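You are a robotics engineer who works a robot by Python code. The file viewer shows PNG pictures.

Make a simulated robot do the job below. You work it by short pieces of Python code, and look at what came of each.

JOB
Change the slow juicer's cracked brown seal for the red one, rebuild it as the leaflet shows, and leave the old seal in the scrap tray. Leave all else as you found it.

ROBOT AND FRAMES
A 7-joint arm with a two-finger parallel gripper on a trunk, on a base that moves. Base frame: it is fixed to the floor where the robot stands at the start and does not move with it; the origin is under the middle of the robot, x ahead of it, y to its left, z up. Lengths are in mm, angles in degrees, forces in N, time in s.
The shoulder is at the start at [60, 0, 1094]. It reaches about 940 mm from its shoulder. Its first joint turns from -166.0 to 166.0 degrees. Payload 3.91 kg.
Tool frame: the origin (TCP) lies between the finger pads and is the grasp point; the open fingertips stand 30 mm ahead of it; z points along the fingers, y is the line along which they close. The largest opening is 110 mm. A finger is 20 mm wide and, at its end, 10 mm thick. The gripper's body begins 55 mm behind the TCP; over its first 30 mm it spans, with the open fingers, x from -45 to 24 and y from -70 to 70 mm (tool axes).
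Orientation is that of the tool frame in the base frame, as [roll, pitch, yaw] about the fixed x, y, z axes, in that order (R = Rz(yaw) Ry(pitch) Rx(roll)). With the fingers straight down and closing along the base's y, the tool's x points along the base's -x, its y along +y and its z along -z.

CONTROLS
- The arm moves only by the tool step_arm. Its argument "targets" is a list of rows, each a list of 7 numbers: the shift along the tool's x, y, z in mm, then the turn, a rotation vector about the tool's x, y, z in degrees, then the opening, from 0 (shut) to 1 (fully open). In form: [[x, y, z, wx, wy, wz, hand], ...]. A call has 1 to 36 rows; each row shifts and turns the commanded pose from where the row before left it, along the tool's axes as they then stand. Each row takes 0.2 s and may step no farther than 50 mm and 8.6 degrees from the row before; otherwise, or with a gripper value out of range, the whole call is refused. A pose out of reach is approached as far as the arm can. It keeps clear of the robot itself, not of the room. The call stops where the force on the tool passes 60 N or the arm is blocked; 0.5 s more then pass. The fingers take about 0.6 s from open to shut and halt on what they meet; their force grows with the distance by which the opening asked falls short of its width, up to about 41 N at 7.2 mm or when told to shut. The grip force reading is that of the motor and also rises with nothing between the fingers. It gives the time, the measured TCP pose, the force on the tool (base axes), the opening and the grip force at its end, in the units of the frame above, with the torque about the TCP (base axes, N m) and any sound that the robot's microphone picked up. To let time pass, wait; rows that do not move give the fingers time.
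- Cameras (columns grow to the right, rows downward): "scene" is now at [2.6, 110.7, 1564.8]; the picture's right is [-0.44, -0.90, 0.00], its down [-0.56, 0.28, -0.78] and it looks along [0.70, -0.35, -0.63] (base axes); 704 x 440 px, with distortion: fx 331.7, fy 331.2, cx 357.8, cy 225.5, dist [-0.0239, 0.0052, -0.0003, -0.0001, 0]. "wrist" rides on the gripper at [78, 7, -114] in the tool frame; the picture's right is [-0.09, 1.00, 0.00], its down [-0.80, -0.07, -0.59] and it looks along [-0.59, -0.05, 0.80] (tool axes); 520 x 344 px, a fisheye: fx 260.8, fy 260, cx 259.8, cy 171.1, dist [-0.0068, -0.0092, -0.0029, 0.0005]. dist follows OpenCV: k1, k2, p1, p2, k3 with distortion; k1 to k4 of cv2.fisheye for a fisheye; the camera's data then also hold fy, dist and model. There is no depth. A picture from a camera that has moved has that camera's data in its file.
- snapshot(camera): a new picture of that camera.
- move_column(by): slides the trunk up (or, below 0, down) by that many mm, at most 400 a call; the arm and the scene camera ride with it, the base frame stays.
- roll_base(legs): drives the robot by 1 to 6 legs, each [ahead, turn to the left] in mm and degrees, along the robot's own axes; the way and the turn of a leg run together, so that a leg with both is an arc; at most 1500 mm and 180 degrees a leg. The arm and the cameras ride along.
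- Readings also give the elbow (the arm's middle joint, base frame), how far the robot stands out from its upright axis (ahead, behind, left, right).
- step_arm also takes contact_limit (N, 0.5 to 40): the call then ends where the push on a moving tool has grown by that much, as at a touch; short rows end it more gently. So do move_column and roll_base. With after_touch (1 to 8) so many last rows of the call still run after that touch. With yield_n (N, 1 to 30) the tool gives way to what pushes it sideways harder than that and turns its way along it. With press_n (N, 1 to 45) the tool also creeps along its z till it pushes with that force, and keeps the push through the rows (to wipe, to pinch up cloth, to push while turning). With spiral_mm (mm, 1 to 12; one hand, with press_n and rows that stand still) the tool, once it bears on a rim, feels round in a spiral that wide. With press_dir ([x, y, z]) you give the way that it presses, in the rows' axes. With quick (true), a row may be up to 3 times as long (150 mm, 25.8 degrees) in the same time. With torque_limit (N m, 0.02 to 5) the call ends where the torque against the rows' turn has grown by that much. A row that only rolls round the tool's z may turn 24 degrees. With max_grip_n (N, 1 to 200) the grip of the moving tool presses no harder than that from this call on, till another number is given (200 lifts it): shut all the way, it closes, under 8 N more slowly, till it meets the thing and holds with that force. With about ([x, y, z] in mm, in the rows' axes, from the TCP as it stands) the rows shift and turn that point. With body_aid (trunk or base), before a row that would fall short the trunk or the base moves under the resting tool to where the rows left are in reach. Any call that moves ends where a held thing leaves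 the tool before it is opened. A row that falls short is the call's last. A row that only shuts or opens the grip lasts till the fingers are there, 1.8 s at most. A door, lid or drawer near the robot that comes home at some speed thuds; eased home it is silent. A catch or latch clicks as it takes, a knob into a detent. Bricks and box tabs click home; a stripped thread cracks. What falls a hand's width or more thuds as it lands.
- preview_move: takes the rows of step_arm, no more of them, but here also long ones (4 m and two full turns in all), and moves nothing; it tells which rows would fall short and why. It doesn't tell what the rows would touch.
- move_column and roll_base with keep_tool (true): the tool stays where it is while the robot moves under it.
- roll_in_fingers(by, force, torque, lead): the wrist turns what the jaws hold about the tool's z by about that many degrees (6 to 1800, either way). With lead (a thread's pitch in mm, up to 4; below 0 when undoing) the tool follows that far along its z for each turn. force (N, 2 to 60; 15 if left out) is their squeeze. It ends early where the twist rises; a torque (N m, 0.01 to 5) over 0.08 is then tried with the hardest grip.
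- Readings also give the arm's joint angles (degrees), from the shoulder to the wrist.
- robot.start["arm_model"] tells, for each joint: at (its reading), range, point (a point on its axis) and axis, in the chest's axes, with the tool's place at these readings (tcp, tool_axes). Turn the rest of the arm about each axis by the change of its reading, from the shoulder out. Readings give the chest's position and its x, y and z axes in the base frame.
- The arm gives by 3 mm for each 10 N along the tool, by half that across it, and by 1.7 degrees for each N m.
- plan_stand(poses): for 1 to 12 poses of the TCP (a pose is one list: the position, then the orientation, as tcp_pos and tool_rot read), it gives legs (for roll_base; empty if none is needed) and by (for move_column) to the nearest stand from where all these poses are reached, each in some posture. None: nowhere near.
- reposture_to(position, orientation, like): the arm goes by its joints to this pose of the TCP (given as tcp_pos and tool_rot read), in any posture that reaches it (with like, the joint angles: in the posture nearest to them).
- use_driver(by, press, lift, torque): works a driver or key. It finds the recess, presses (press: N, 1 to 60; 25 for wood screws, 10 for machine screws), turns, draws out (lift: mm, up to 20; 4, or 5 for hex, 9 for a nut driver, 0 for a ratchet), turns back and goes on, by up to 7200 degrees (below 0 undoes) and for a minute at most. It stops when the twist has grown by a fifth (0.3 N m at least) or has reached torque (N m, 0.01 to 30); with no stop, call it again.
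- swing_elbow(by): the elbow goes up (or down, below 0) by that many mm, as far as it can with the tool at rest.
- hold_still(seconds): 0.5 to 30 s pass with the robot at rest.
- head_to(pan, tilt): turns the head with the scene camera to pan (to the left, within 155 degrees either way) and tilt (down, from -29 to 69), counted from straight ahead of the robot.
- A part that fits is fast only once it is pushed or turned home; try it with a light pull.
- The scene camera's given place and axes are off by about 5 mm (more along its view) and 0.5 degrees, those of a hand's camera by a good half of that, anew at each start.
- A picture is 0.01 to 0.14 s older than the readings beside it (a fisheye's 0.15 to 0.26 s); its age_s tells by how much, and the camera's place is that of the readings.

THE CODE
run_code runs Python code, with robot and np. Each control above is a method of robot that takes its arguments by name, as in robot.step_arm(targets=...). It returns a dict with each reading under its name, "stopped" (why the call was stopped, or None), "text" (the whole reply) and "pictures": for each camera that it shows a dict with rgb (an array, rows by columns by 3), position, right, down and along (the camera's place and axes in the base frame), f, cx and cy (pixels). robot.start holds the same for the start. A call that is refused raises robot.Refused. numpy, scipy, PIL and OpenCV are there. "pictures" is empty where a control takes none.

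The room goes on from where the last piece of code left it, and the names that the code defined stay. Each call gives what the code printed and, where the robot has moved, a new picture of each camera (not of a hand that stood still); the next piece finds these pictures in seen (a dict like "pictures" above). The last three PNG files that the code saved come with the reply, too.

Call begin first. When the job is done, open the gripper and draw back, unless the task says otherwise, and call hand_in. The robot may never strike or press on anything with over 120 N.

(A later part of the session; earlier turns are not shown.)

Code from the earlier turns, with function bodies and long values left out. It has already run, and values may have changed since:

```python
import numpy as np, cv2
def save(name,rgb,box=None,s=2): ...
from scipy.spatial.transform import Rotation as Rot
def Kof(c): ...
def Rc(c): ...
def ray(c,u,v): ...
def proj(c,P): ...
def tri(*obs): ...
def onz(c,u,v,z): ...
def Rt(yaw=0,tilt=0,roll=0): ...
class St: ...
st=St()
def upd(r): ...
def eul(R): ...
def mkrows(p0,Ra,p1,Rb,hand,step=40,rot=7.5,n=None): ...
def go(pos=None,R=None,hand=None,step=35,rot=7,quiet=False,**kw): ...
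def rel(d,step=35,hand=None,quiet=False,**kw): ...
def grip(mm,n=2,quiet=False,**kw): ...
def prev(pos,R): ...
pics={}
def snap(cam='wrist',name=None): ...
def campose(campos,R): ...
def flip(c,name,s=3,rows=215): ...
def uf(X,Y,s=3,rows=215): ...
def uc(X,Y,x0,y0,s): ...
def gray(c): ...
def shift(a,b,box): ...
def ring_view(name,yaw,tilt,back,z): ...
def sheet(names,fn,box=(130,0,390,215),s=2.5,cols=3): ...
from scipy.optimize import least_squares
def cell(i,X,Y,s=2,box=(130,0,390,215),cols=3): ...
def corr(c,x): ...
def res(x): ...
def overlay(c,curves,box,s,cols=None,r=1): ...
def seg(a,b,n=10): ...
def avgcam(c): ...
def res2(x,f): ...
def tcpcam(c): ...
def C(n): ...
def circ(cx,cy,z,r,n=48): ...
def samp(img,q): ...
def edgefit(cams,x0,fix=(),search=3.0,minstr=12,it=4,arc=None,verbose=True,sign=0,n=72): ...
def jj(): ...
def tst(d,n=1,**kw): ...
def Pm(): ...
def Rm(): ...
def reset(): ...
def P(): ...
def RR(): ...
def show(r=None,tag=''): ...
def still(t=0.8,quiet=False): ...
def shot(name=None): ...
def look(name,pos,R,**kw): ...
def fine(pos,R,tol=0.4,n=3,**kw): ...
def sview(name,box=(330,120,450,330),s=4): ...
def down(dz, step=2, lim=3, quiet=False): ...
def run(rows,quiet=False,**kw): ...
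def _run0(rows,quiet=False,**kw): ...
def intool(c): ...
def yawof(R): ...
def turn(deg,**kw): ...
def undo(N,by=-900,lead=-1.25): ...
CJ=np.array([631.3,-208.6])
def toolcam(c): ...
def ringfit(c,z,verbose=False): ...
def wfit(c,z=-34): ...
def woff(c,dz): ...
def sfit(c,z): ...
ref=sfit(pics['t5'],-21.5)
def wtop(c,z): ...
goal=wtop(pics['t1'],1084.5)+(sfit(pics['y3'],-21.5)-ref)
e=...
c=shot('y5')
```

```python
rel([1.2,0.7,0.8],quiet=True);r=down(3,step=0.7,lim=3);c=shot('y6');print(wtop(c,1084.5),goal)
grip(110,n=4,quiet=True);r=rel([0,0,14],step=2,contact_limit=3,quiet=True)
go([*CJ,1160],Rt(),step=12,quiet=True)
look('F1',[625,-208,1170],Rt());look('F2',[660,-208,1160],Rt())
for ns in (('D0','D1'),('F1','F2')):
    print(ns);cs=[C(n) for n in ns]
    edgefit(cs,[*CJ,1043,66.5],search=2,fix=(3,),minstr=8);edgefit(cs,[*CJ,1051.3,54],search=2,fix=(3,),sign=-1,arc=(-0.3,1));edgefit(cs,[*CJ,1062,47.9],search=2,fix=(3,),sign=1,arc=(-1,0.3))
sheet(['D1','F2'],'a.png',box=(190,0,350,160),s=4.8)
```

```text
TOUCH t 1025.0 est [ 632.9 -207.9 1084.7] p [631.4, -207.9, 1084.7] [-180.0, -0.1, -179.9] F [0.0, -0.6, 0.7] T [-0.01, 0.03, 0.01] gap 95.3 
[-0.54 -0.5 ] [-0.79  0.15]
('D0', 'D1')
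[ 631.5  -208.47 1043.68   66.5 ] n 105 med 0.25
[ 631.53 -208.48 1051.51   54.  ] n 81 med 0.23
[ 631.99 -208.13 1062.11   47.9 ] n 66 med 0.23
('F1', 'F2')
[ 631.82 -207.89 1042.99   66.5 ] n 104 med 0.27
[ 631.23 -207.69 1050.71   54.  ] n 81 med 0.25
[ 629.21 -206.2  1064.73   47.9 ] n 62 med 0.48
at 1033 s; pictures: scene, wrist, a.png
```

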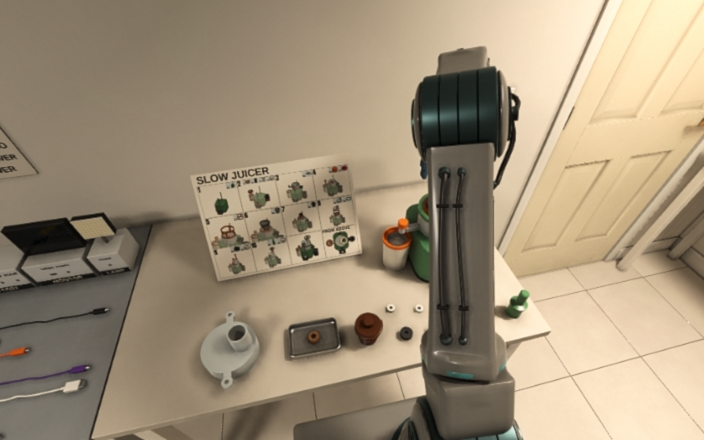

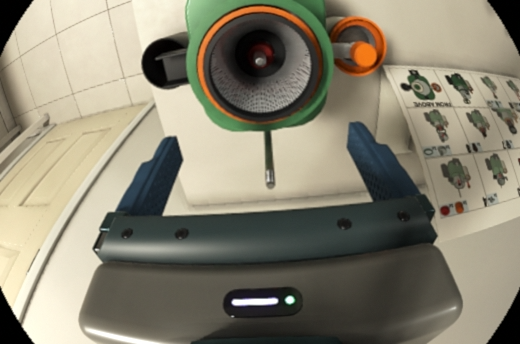

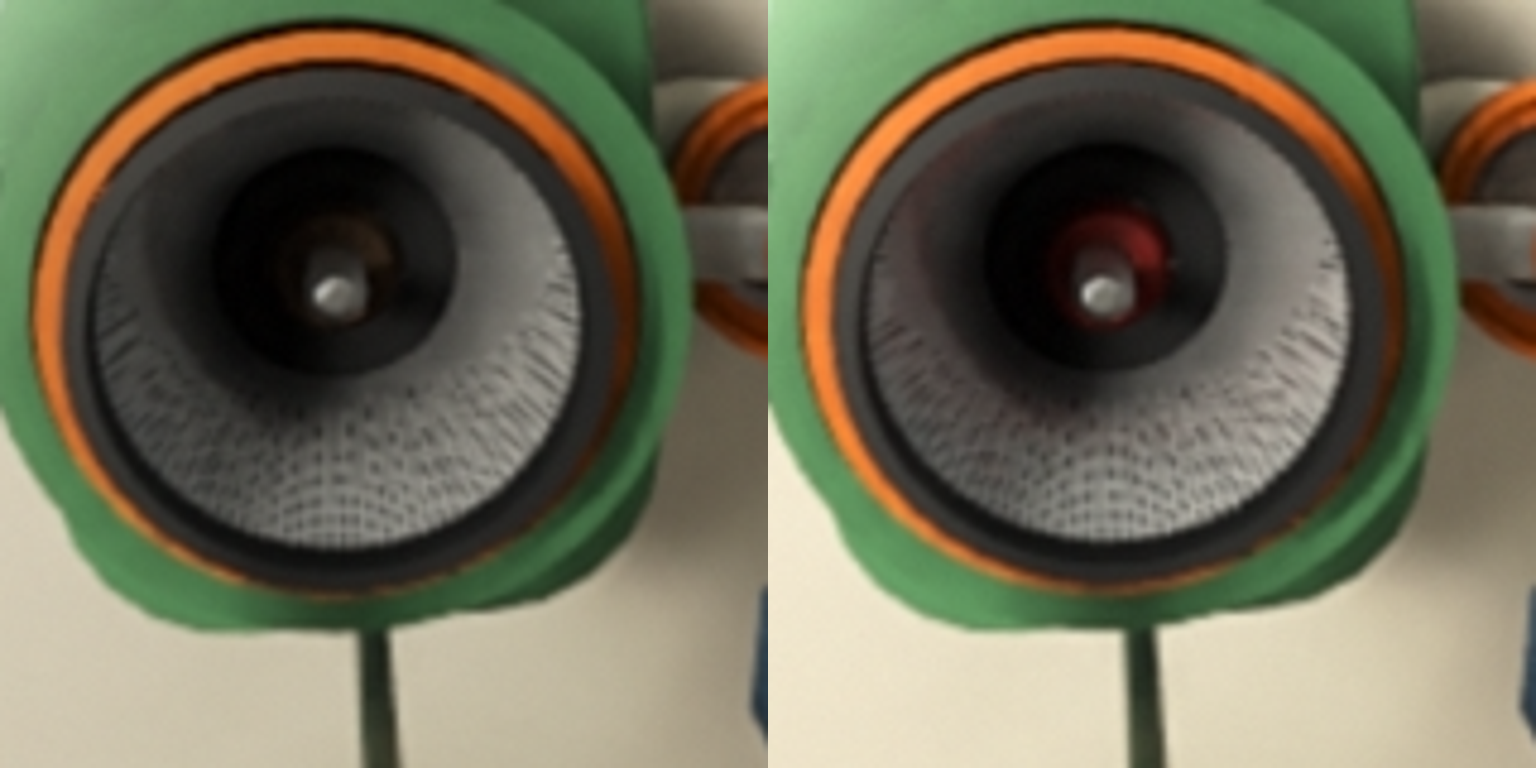

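```python
def imshift(a,b,box,mask=None):
    """pixel shift of b's content relative to a"""
    x0,y0,x1,y1=box
    A=cv2.GaussianBlur(a['rgb'].astype(np.float32).mean(2),(0,0),0.8);B_=cv2.GaussianBlur(b['rgb'].astype(np.float32).mean(2),(0,0),0.8)
    T=A[y0:y1,x0:x1];m=10
    xa,ya=max(0,x0-m),max(0,y0-m)
    res_=cv2.matchTemplate(B_[ya:y1+m,xa:x1+m],T,cv2.TM_CCOEFF_NORMED);j,i=np.unravel_index(res_.argmax(),res_.shape)
    M=np.array([[1,0,xa+i],[0,1,ya+j]],np.float32)
    try: cc,M=cv2.findTransformECC(T,B_,M,cv2.MOTION_TRANSLATION,(3,100,1e-5),None,1)
    except Exception: cc=-1
    return M[:,2]-[x0,y0],cc
def mmshift(a,b,box,zt):
    """shift (tool-level x,y at yaw 0) of a thing at height zt (rel. TCP) between pictures a and b"""
    s_,cc=imshift(a,b,box);u,v=(box[0]+box[2])/2,(box[1]+box[3])/2;t=toolcam(a)
    def pt(u,v):
        o,d=ray(t,u,v);return o+d*(zt-o[2])/d[2]
    return (pt(u+s_[0],v+s_[1])-pt(u,v))[:2],cc
go([560,-40,1190],Rt(),quiet=True,hand=44/110);go([415,43,1060],Rt(),quiet=True)
fine([415.3,43.3,990],Rt(),step=15)
r=fine([415.3,43.3,948.3],Rt(),step=4,contact_limit=3);show();jj()
bx=(215,70,312,122)
print('old release',mmshift(pics['a5'],pics['pk_auger'],bx,-33),mmshift(pics['a5'],pics['a4'],(225,90,300,122),-33))
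for i in range(4):
    e,cc=mmshift(pics['a5'],shot('z0'),bx,-33);print(e,cc)
    if np.linalg.norm(e)<0.5: break
    rel([*(e*0.8),0],quiet=True)
grip(0,n=5,max_grip_n=30);still();c=shot('z1');print(mmshift(pics['a5'],c,bx,-33))
sheet(['a1','a5','z1'],'a.png',box=(180,50,350,215),s=3)
```

```text
t 1043.6 est [415.4  43.1 948.1] p [415.8, 42.3, 947.3] rot [179.9, 0.0, 179.9] F [0.5, 0.8, -0.7] T [-0.03, -0.03, -0.01] gap 44.0 gf 0.0  
J [-15.9, 25.8, -8.7, 142.4, 18.0, 12.7, -9.4] elbow [305.7, 51.5, 1485.7] trunk [-606.0, 4.0]
old release (array([0.35, 0.83]), 0.9985699419005191) (array([3.66, 2.5 ]), 0.7951198430915837)
[ 0.55 -0.98] 0.9990521359779633
[ 0.76 -0.22] 0.9986393159347243
[-0.19 -1.06] 0.9988376923032712
[-0.02  0.12] 0.9993758755809037
 t 1048.8 est [416.4  41.3 948. ] p [417.2, 41.3, 948.1] rot [179.9, -0.1, 179.9] F [-0.2, 0.1, 0.7] T [-0.03, 0.01, -0.03] gap 22.9 gf 26.6  {'mean force': [0.01, 0.03, 0.09]}
  still: p [417.2, 41.3, 948.1] [179.9, -0.1, 179.9] meanF [0.0, -0.23, 0.23] T [-0.01, -0.01, 0.01] gap 22.9 
(array([-0.04, -0.18]), 0.9994905561269533)
at 1050 s; pictures: scene, wrist, a.png
```

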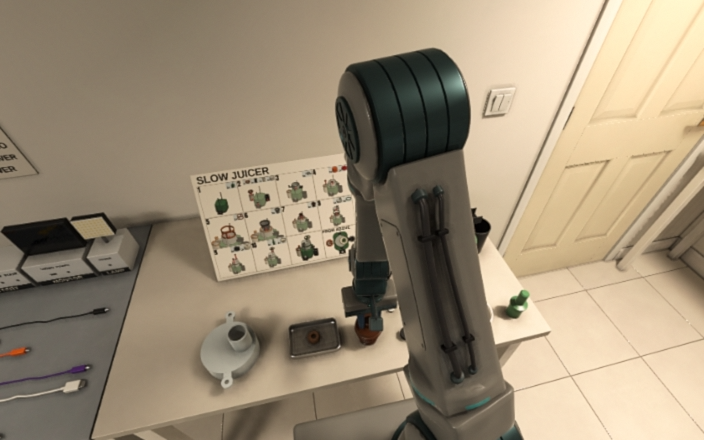

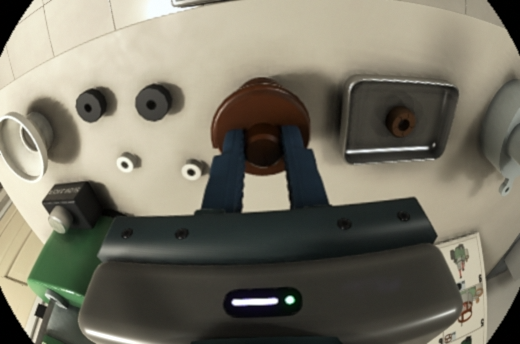

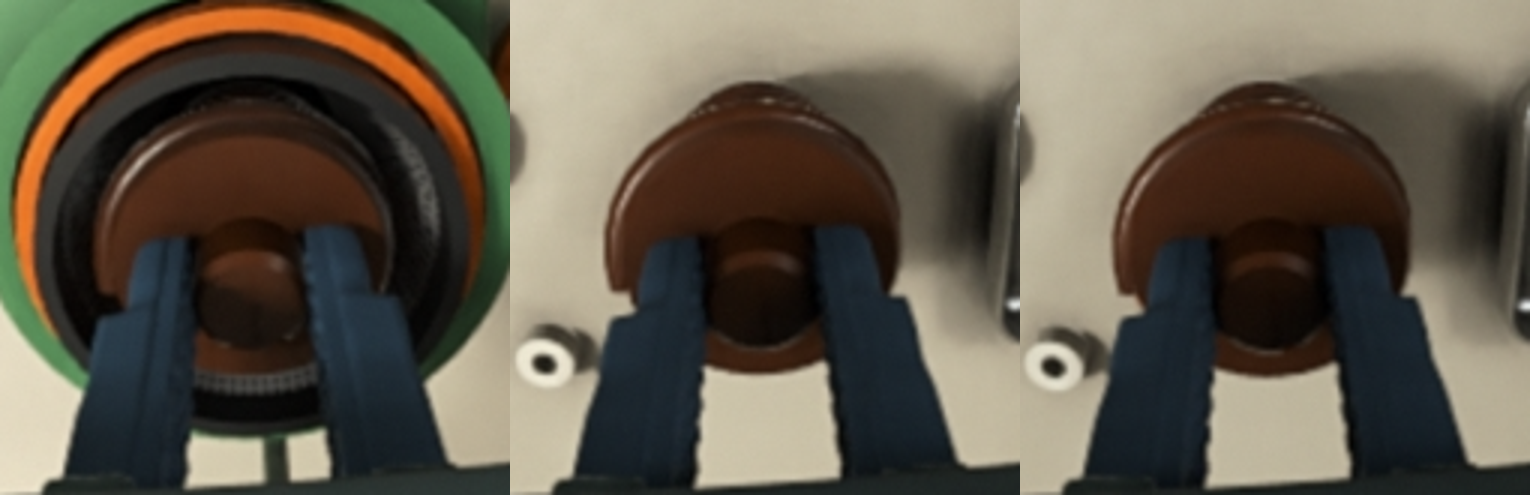

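```python
rel([0,0,30],step=8,quiet=True);go([430,40,1150],Rt(),quiet=True,step=25);go([560,-40,1235],Rt(),quiet=True,step=25)
go([*CJ,1235],Rt(),quiet=True,step=25);fine([*CJ,1225],Rt())
r=fine([*CJ,1153.3],Rt(),step=6,contact_limit=3);c=shot('z2')
print('a3,z2',wtop(pics['a3'],1153.3),wtop(c,1153.3),'a1,a2',wtop(pics['a1'],1093.5),wtop(pics['a2'],1113.3))
r=fine([*CJ,1126],Rt(),step=3,contact_limit=3)
goal=(wtop(pics['a1'],1093.5)+wtop(pics['a2'],1113.3))/2+[-0.5,0.1]
for i in range(4):
    e=wtop(shot('z3'),P()[2])-goal;print(e,P())
    if np.linalg.norm(e)<0.5: break
    rel([*(e*0.8),0],quiet=True)
r=down(36,step=1,lim=4);still();c=shot('z4');print(wtop(c,P()[2]))
sheet(['a1','z4'],'a.png',box=(150,0,380,215),s=3.3)
```

```text
a3,z2 [1.19 0.64] [ 1.03 -0.4 ] a1,a2 [0.41 0.44] [0.65 0.8 ]
[-0.35 -0.46] [ 631.44 -208.53 1126.09]
[ 0.31 -0.62] [ 631.16 -208.89 1126.09]
[0.37 0.35] [ 631.41 -209.39 1126.09]
[-0.28 -0.64] [ 631.71 -209.11 1126.09]
  TOUCH t 1077.6 est [ 631.5 -209.6 1093.4] p [630.8, -208.0, 1093.4] [179.9, 0.0, 179.9] F [0.5, 0.0, -2.1] T [0.03, -0.01, -0.02] gap 22.9 
  still: p [630.8, -208.1, 1093.5] [179.9, 0.0, 179.9] meanF [0.47, 0.0, -1.75] T [0.02, -0.01, -0.01] gap 22.9 
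[-0.09  0.57]
at 1079 s; pictures: scene, wrist, a.png
```

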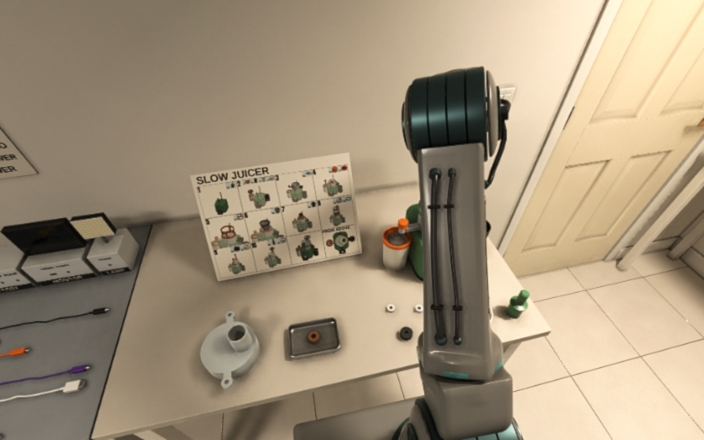

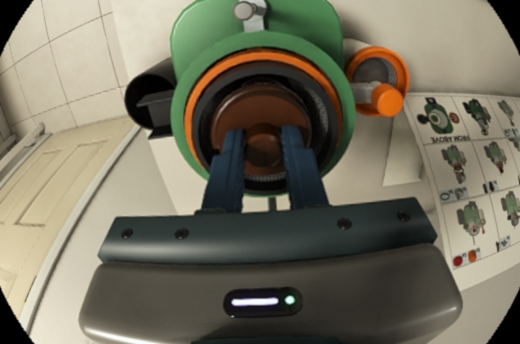

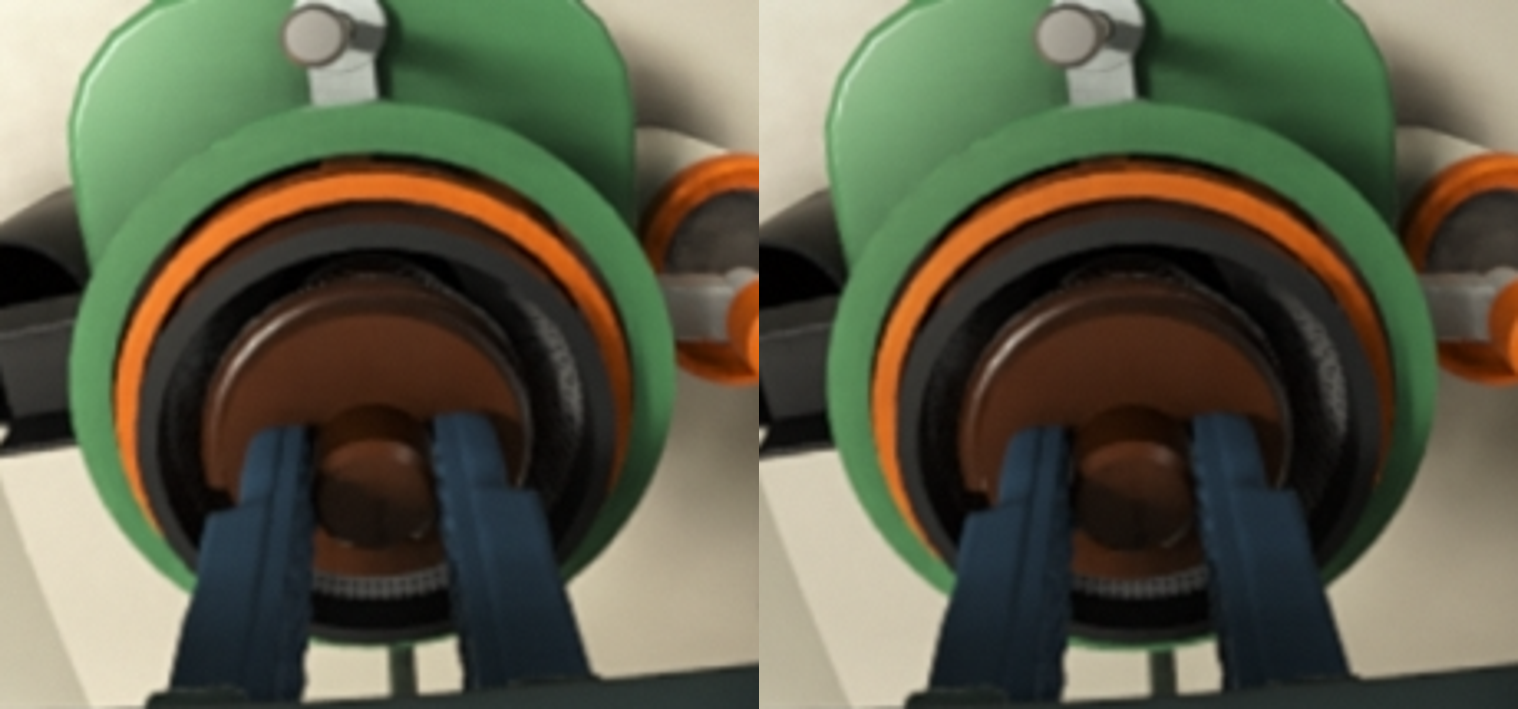

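```python
rel([0,0,-1.2],quiet=True);still()
grip(44,n=4,quiet=True);go([*CJ,1170],Rt(),step=10,quiet=True)
st.hand=1
ring_view('F3',0,0,10,1175)
go([590,-150,1190],Rt(-50,15),quiet=True)
ring_view('F4',-70,30,110,1130)
ring_view('F5',-50,45,130,1085)
go([520,-120,1180],Rt(-30,20),quiet=True);go([470,100,1180],Rt(),quiet=True,hand=70/110);jj()
go([440,335,1060],Rt(),quiet=True);fine([440,335,1000],Rt())
r=fine([440,335,929.6],Rt(),step=6,contact_limit=3);show();shot('k0')
sheet(['B5','F5'],'a.png',box=(190,50,360,200),s=4.5);sheet(['l9','pk_lid','k0'],'b.png',box=(210,0,400,215),s=2.7)
```

```text
still: p [630.7, -208.2, 1093.2] [179.8, -0.1, 179.9] meanF [0.48, 1.59, 0.41] T [0.12, -0.02, 0.03] gap 22.9 
F3 [ 621.75 -217.9  1175.02] [179.8, 0.0, 179.9] [4.1, 31.3, -28.5, 83.0, 15.6, 69.7, -34.5] None
F4 [ 594.54 -114.79 1129.84] [179.8, 30.2, 109.9] [-43.8, 30.7, -59.3, 111.9, -0.4, 35.9, 62.4] None
F5 [ 548.58 -118.1  1084.9 ] [-179.8, 44.9, 130.0] [-57.8, 35.9, -70.6, 134.5, -10.7, 0.0, 62.1] None
J [-52.1, 3.6, -37.7, 119.1, 2.5, 57.9, 13.5] elbow [162.9, 31.2, 1539.1] trunk [-605.0, 5.0]
 t 1105.0 est [440.  335.  929.6] p [440.3, 333.4, 930.7] rot [179.9, 0.1, -179.9] F [-0.7, 0.6, -0.1] T [0.01, 0.01, 0.03] gap 70.0 gf 0.1
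at 1106 s; pictures: scene, wrist, a.png, b.png
```

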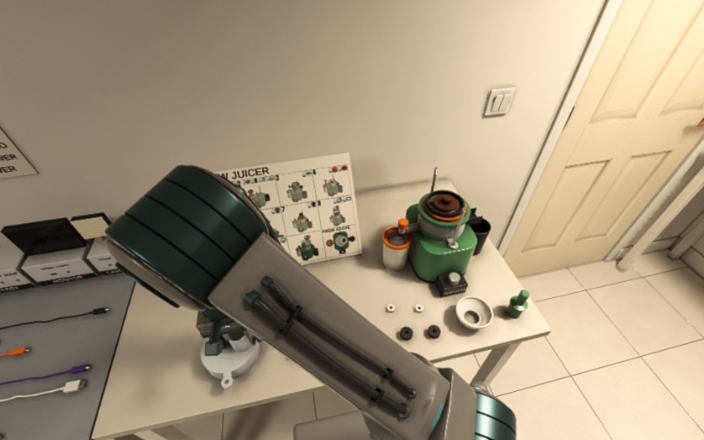

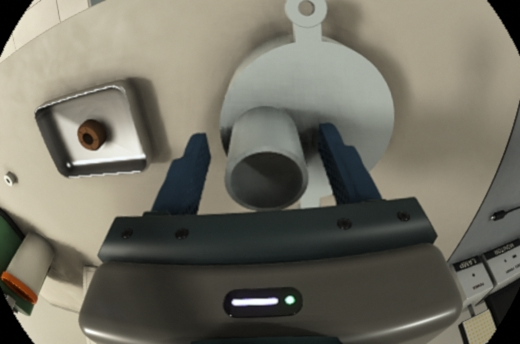

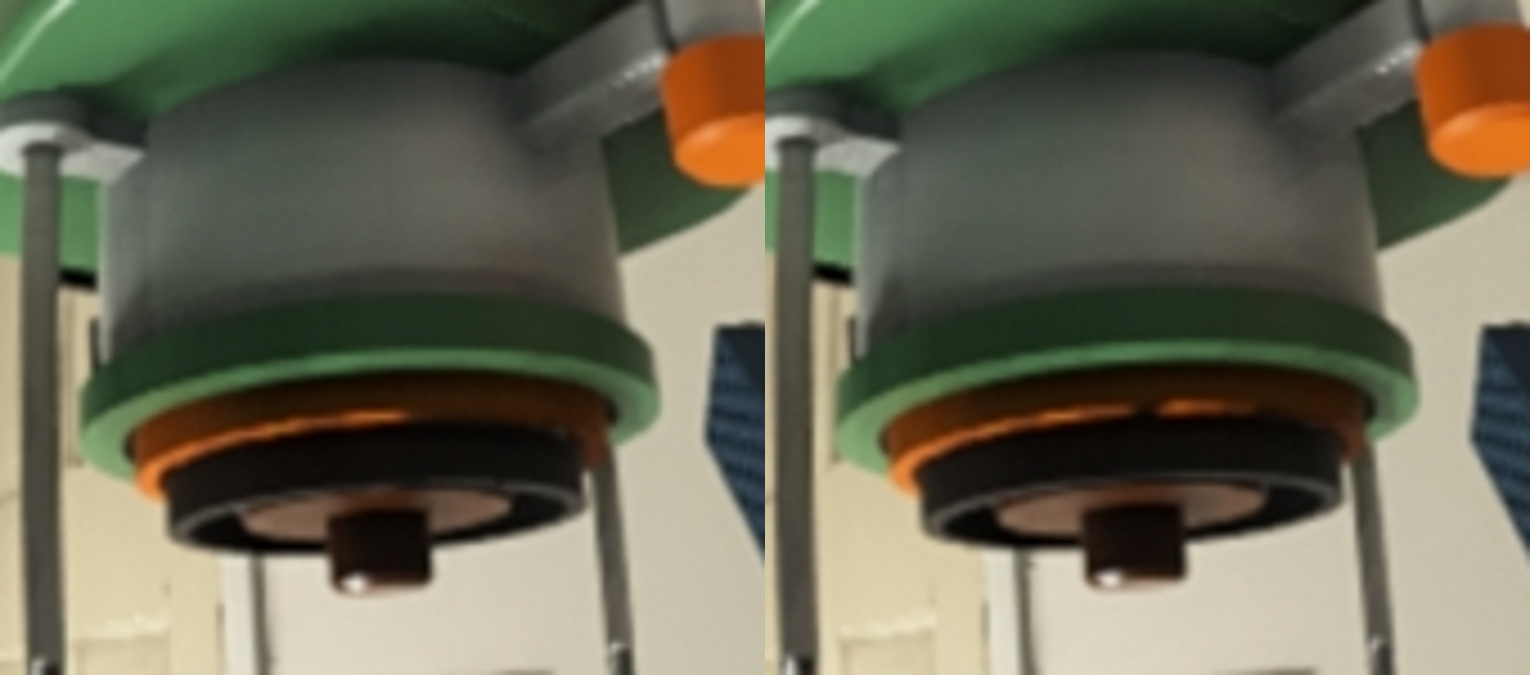

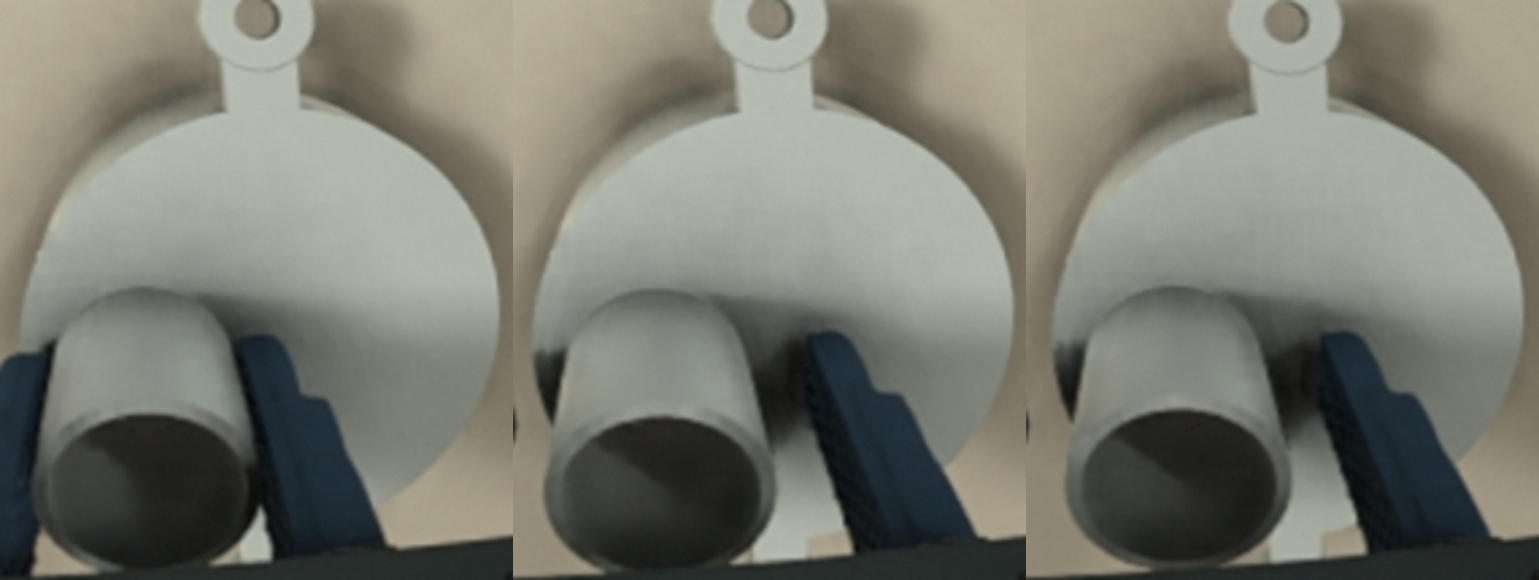

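```python
def solve3(a,b,feats):
    t=toolcam(a);pts=[];sh=[]
    for box,zt in feats:
        s_,cc=imshift(a,b,box);u,v=(box[0]+box[2])/2,(box[1]+box[3])/2
        o,d=ray(t,u,v);pts.append(o+d*(zt-o[2])/d[2]);sh.append(s_)
    pts=np.array(pts);sh=np.array(sh)
    s=least_squares(lambda x:(proj(t,pts+x)-proj(t,pts)-sh).ravel(),np.zeros(3))
    return s.x,s.fun
LF=[((284,1,326,28),-38),((240,148,292,205),14),((365,60,400,120),-38)]
for i in range(5):
    e,f=solve3(pics['pk_lid'],shot('k0'),LF[:2]);print(e,f)
    if np.linalg.norm(e[:2])<0.5 and abs(e[2])<0.8: break
    rel(e*0.8,quiet=True)
grip(0,n=6,max_grip_n=35);still();c=shot('k1');print(solve3(pics['l9'],c,LF[:2]))
rel([0,0,25],step=5,quiet=True);c=shot('k2');print(solve3(pics['l8'],c,LF[:2]))
sheet(['l8','k2'],'a.png',box=(210,0,400,215),s=3.5)
```

```text
[ 0.87  0.92 -3.16] [-0.14 -0.03  0.12  0.03]
[ 0.7  -0.18 -1.24] [-0.15 -0.04  0.13  0.03]
[ 0.56  0.4  -0.  ] [-0.22 -0.05  0.19  0.05]
[0.55 0.25 0.17] [-0.26 -0.06  0.23  0.06]
[ 0.05 -0.03  0.29] [-0.27 -0.06  0.23  0.06]
 t 1112.0 est [441.3 336.  927. ] p [439.2, 334.6, 927.1] rot [179.9, 0.1, -179.9] F [-0.1, -0.6, 0.4] T [-0.06, -0.04, 0.03] gap 43.7 gf 32.4  {'mean force': [0.0, -0.13, 0.37]}
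  still: p [439.1, 334.6, 927.1] [179.9, 0.0, -179.9] meanF [-0.14, -0.11, 0.7] T [0.05, -0.09, 0.03] gap 43.7 
(array([-0.05,  0.1 ,  1.32]), array([-0.14, -0.03,  0.12,  0.03]))
(array([-0.12,  0.07,  1.22]), array([-0.13, -0.03,  0.11,  0.03]))
at 1115 s; pictures: scene, wrist, a.png
```

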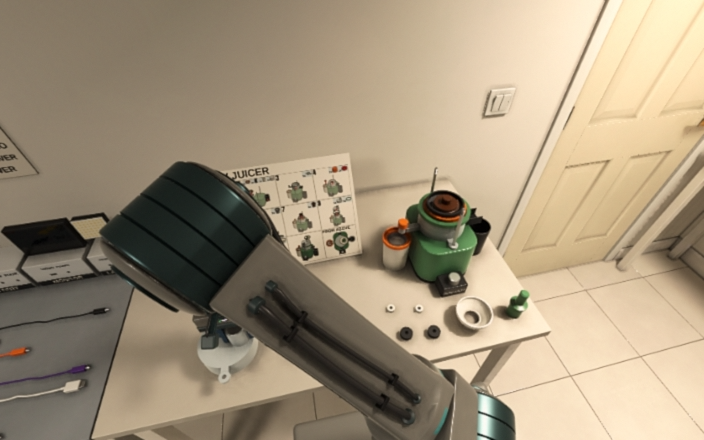

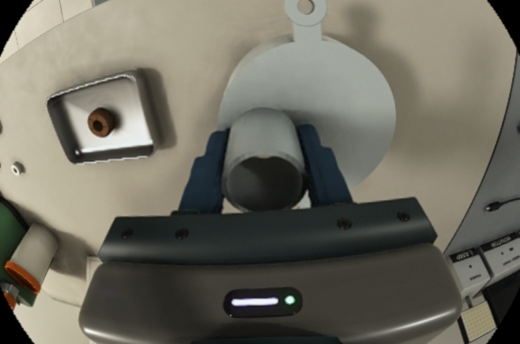

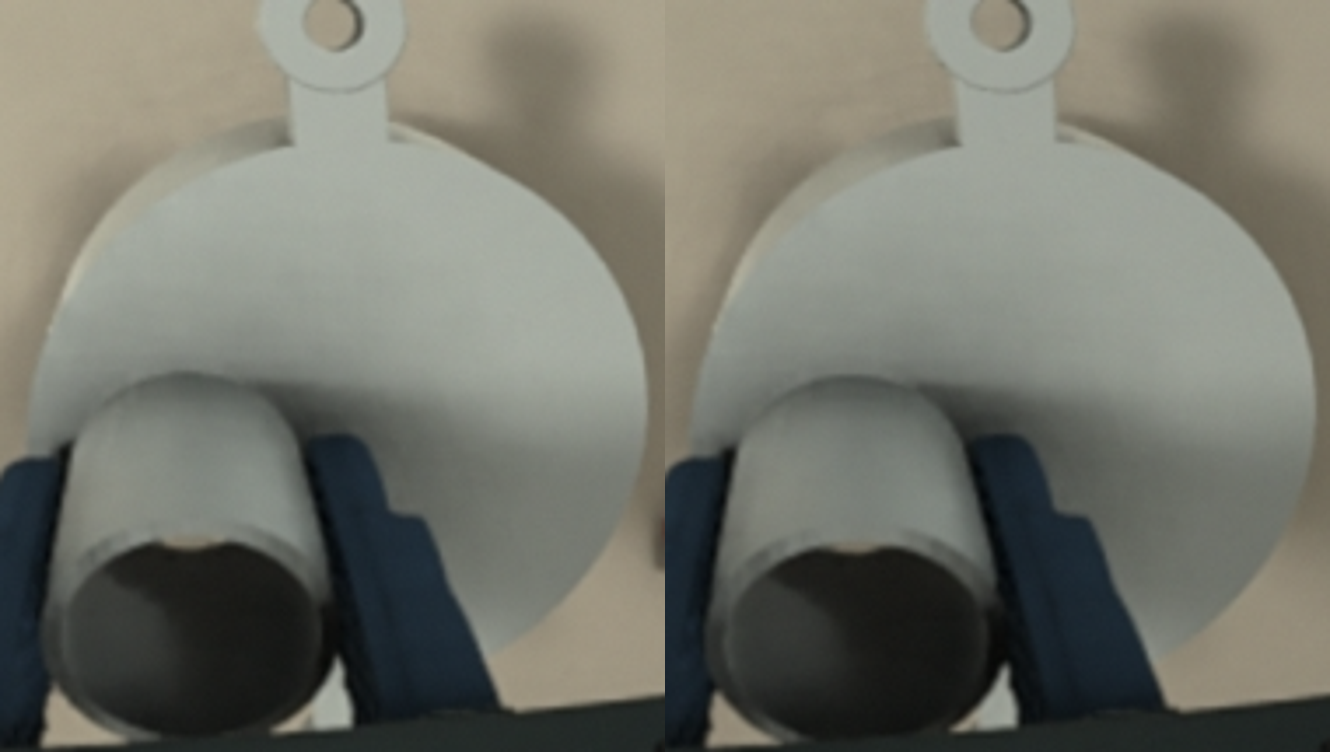

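```python
go([440,335,1100],Rt(),quiet=True,step=25);go([480,0,1235],Rt(),quiet=True,step=25)
LP=np.array([631.5,-240.6])
go([*LP,1235],Rt(),quiet=True,step=25);fine([*LP,1228],Rt())
r=fine([*LP,1162],Rt(),step=4,contact_limit=3);show();c=shot('k3')
def scene_pose(a,b,feats):
    t=toolcam(a);pts=[];sh=[]
    for box,zt in feats:
        s_,cc=imshift(a,b,box);u,v=(box[0]+box[2])/2,(box[1]+box[3])/2
        o,d=ray(t,u,v);pts.append(o+d*(zt-o[2])/d[2]);sh.append(s_)
    pts=np.array(pts);sh=np.array(sh)
    f=lambda x:np.r_[(proj(t,pts@Rot.from_rotvec(x[3:],degrees=True).as_matrix().T+x[:3])-proj(t,pts)-sh).ravel(),x[3:5]*1.0]
    s=least_squares(f,np.zeros(6));return s.x,s.fun,sh
SF=[((165,50,222,110),-170),((392,45,412,100),-190),((258,0,282,22),-175),((218,0,250,35),-185),((420,85,490,150),-230),((330,0,362,30),-185)]
print(scene_pose(pics['l6'],c,SF))
sheet(['l5','l6','k3'],'a.png',box=(275,0,340,45),s=8);sheet(['l6','k3'],'b.png',box=(140,0,440,215),s=2.6)
```

```text
t 1130.3 est [ 631.5 -240.6 1162. ] p [631.9, -238.4, 1161.7] rot [180.0, 0.0, -179.9] F [0.1, 0.4, -2.2] T [-0.07, 0.0, 0.01] gap 43.7 gf 32.5  
(array([ 0.39, -1.47,  0.92, -0.04,  0.07, -0.06]), array([-0.12,  0.09, -0.64,  0.03,  0.2 , -0.09,  0.03,  0.11,  0.33,  0.04,  0.23, -0.18, -0.04,  0.07]), array([[-1.39,  0.45],
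       [-0.14,  0.33],
       [-1.61,  0.38],
       [-1.49,  0.23],
       [-0.86,  0.33],
       [-1.26,  0.39]]))
at 1131 s; pictures: scene, wrist, a.png, b.png
```

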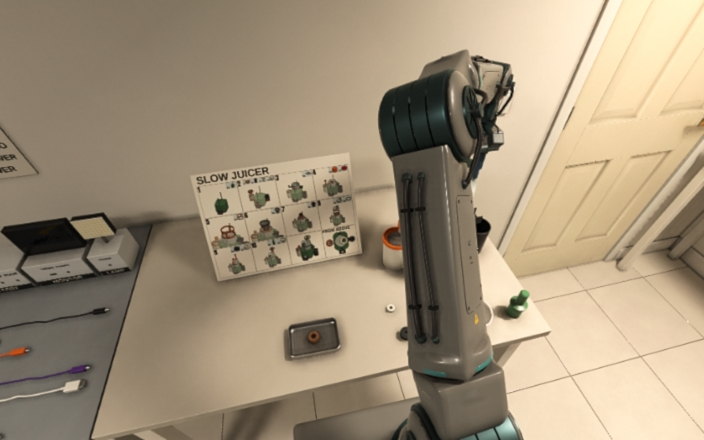

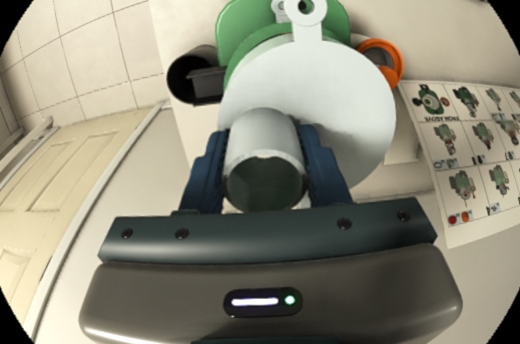

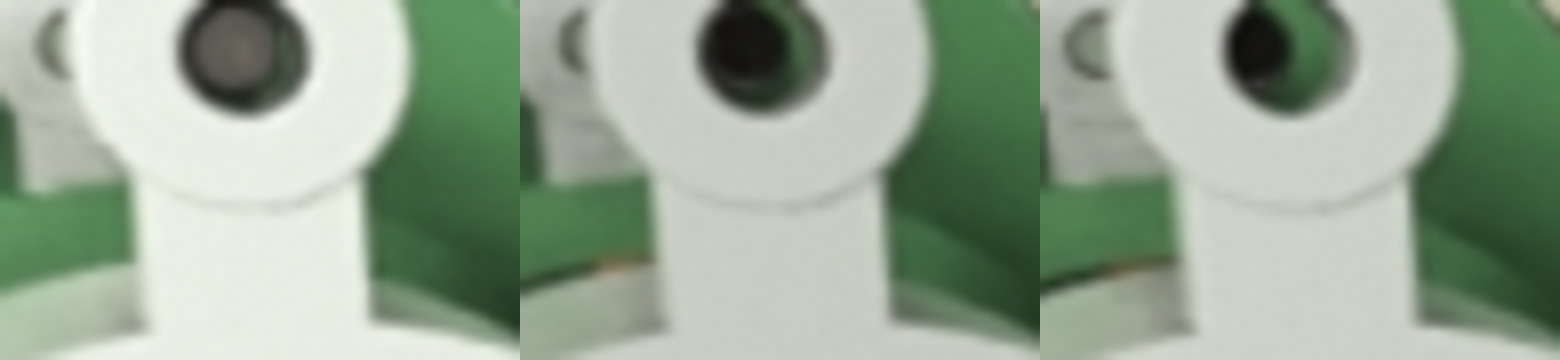

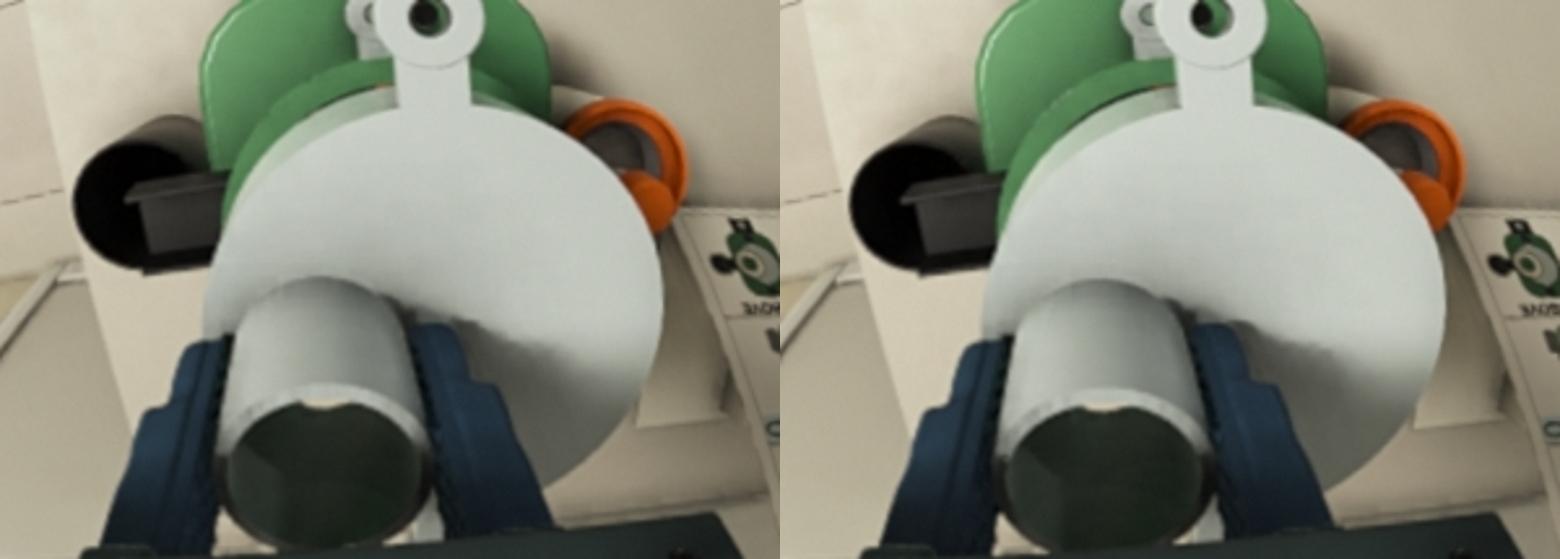

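```python
SF2=[SF[0]]+SF[2:]
for i in range(5):
    x,f,sh=scene_pose(pics['l6'],shot('k3'),SF2);print(x,P())
    if np.linalg.norm(x[:2])<0.45: break
    rel([*(x[:2]*0.8),0],quiet=True)
r=down(14,step=0.8,lim=3.5);still();shot('k4')
sheet(['l5','k3','k4'],'a.png',box=(275,0,340,45),s=8)
```

```text
[ 0.21 -1.5  -0.04 -0.03  0.06 -0.09] [ 631.5 -240.6 1162. ]
[-0.04  0.47  0.79 -0.07 -0.05 -0.08] [ 631.41 -241.83 1161.95]
[-0.04  0.48  0.76 -0.07 -0.05 -0.08] [ 631.38 -241.45 1161.95]
[-0.09 -0.45  1.29 -0.05  0.01 -0.08] [ 631.34 -241.06 1161.95]
[-0.05 -0.42  1.32 -0.05  0.03 -0.07] [ 631.28 -241.42 1161.95]
 t 1138.7 est [ 631.3 -241.2 1147.5] p [631.2, -240.5, 1145.7] rot [180.0, 0.0, -179.9] F [-0.4, 0.0, -1.4] T [-0.04, 0.02, 0.02] gap 43.7 gf 32.7  
  still: p [631.1, -240.5, 1145.8] [180.0, 0.0, -179.9] meanF [0.06, -0.18, -1.58] T [0.0, 0.01, -0.01] gap 43.7
at 1140 s; pictures: scene, wrist, a.png
```

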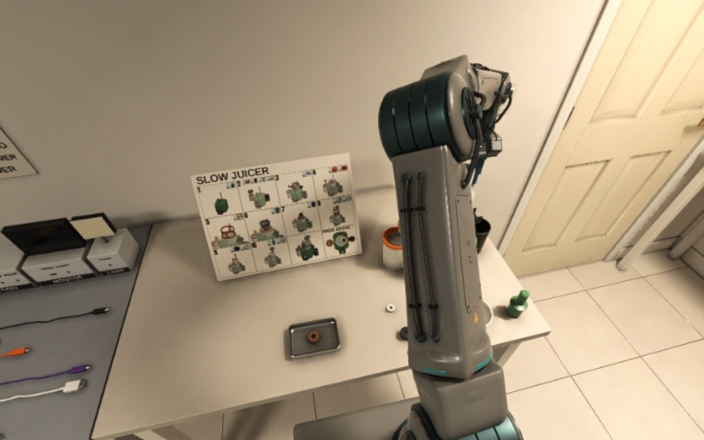

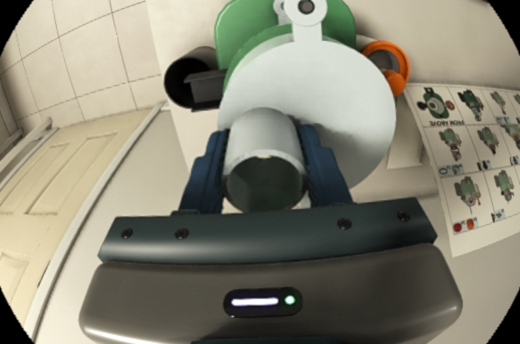

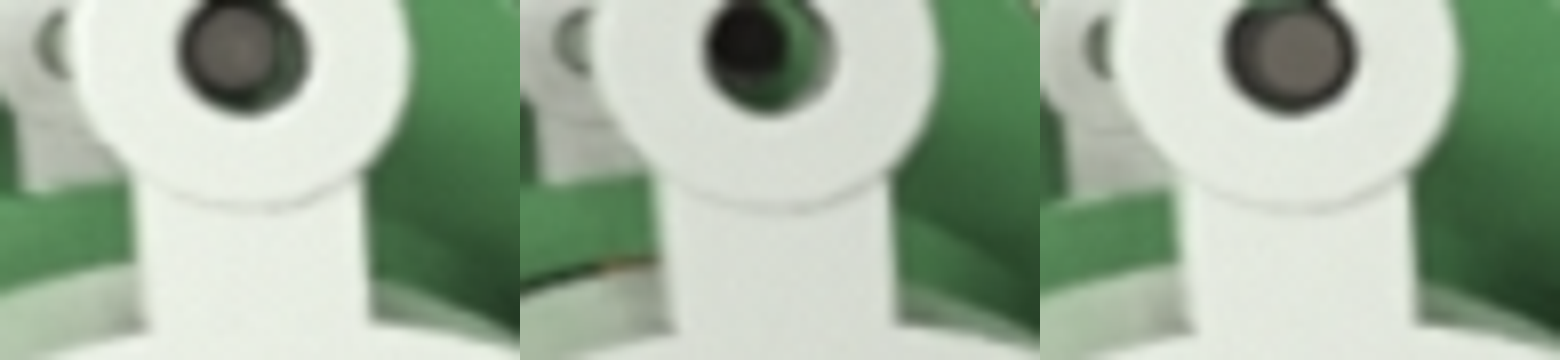

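```python
r=down(32,step=1.2,lim=6);still();c=shot('k5')
SF3=[((150,55,215,125),-130),((255,0,280,25),-135),((205,0,245,40),-145),((420,100,490,160),-190)]
print(scene_pose(pics['l3'],c,SF3)[0],solve3(pics['l9'],c,LF[:2])[0])
sheet(['l3','k5'],'b.png',box=(140,0,440,215),s=2.6)
```

```text
TOUCH t 1142.8 est [ 631.3 -241.2 1137.9] p [630.3, -240.5, 1137.9] [180.0, 0.1, -179.9] F [0.7, 1.2, -2.5] T [-0.04, -0.01, 0.03] gap 43.7 
  still: p [630.3, -240.5, 1138.0] [180.0, 0.0, -179.9] meanF [0.37, 0.25, -1.61] T [-0.03, 0.0, -0.01] gap 43.7 
[  1.27  -0.59 -15.76   0.21  -0.15  -0.04] [ 0.86 -0.06  0.75]
at 1144 s; pictures: scene, wrist, b.png
```

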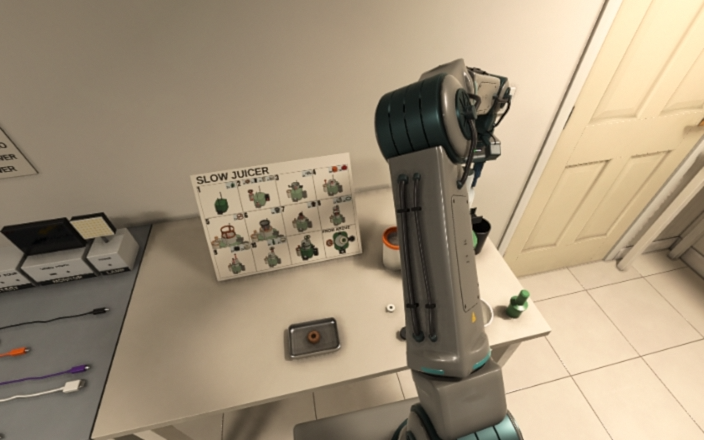

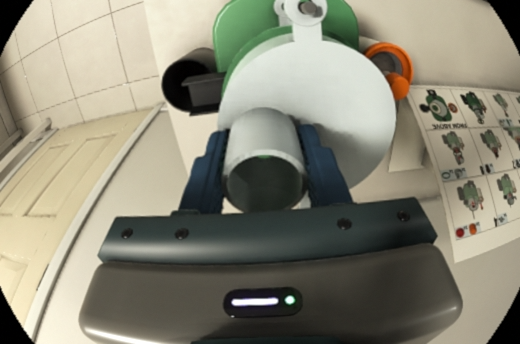

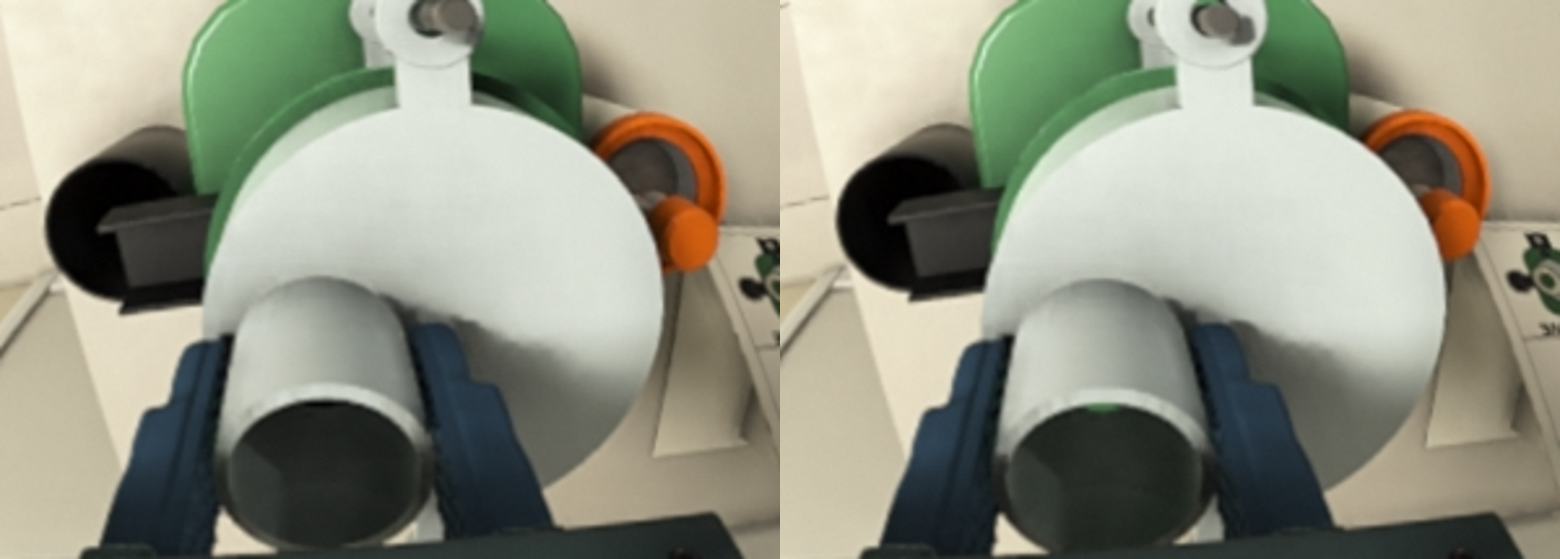

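```python
def wrench(n=8):
    Fs=[];Ts=[]
    for i in range(n):
        r=upd(robot.hold_still(seconds=0.5));Fs.append(r['mean force']);Ts.append(r['wrist_torque'])
    return np.mean(Fs,0),np.mean(Ts,0)
F0,T0=wrench();print(F0,T0*1000)
for i in range(3):
    rel([0,0,-0.9],quiet=True);F,T=wrench(6);dF=F-F0;dT=(T-T0)*1000;print(Pm(),dF,dT,'contact x,y',-dT[1]/dF[2],dT[0]/dF[2])
    if dF[2]>4.5: break
c=shot('k6');print(scene_pose(pics['l4'],c,SF3)[0],solve3(pics['l9'],c,LF[:2])[0])
sheet(['l4','k5','k6'],'a.png',box=(275,0,340,45),s=8)
```

```text
[-0.11 -0.01 -1.63] [-42.5    8.75   1.25]
[ 630.4 -240.8 1137.7] [0.67 1.81 1.08] [ 90.83 -23.75   5.42] contact x,y 22.03324313877077 84.26749130266717
[ 630.3 -240.7 1137.7] [0.04 0.41 4.29] [ 160.83 -315.42   80.42] contact x,y 73.58802371925732 37.5230873918538
[ 630.3 -240.9 1137.4] [0.48 1.11 6.4 ] [ 275.83 -112.08   27.08] contact x,y 17.5141610781952 43.10176443778893
[ 1.65 -0.26  4.82 -0.37  0.17 -0.12] [ 0.76 -0.07  0.92]
at 1159 s; pictures: scene, wrist, a.png
```

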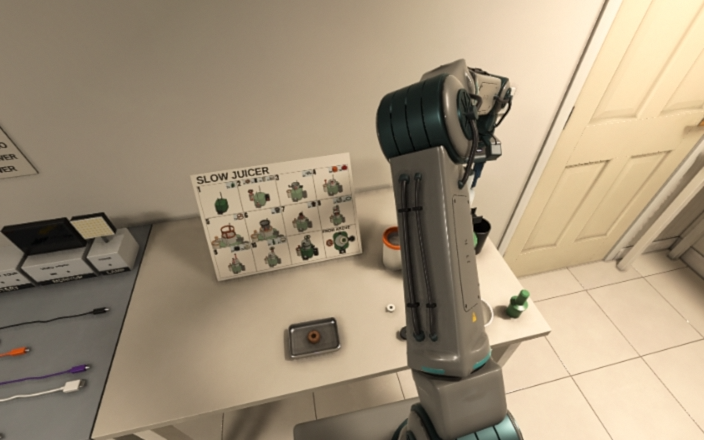

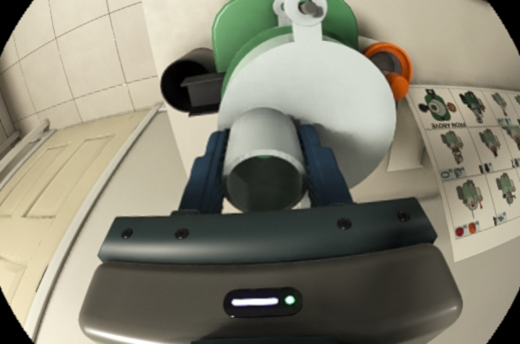

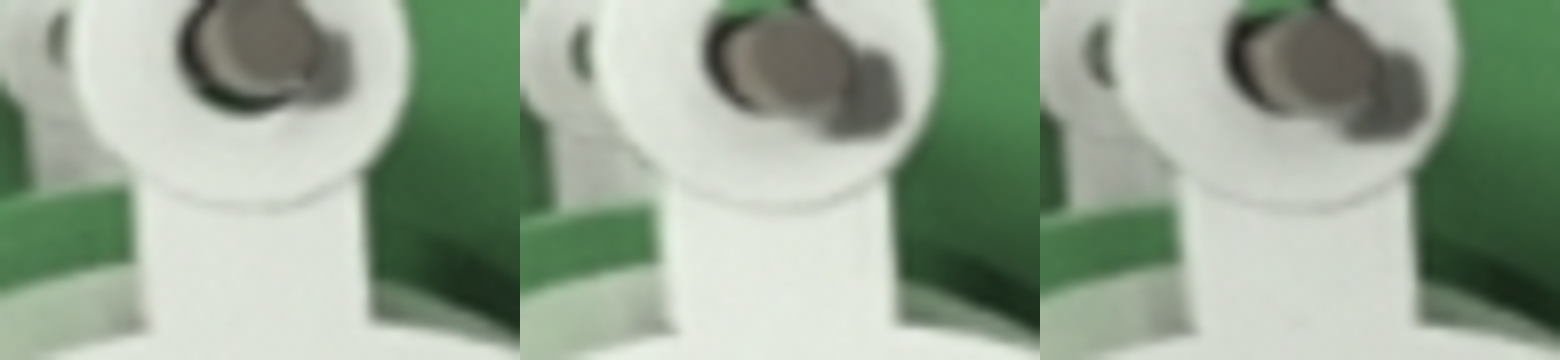

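```python
rel([0,0,5],step=1.5,quiet=True);rel([1.0,0,0],quiet=True);still();c=shot('k7');print(scene_pose(pics['l4'],c,SF3)[0],solve3(pics['l9'],c,LF[:2])[0])
r=down(24,step=0.9,lim=5);still();c=shot('k8')
print(scene_pose(pics['l3'],c,SF3)[0],solve3(pics['l9'],c,LF[:2])[0])
sheet(['l4','k7','l3','k8'],'a.png',box=(275,0,340,45),s=8,cols=2)
```

```text
still: p [631.8, -240.7, 1139.6] [180.0, 0.1, -179.8] meanF [-0.33, 0.06, -1.41] T [-0.06, -0.01, 0.0] gap 43.7 
[ 0.28  0.04  3.04 -0.06  0.07 -0.1 ] [ 0.41 -0.1   1.45]
  TOUCH t 1164.2 est [ 632.  -241.  1137.2] p [630.0, -240.4, 1137.2] [-180.0, 0.3, 179.9] F [-0.4, -0.1, -0.3] T [0.02, -0.11, 0.05] gap 43.7 
  still: p [630.2, -240.5, 1137.3] [179.8, 0.2, 180.0] meanF [-0.83, 0.23, 0.3] T [0.03, -0.14, 0.01] gap 43.7 
[ -0.06  -0.29 -14.92  -0.04  -0.04   0.05] [ 0.56 -0.05  1.12]
at 1165 s; pictures: scene, wrist, a.png
```

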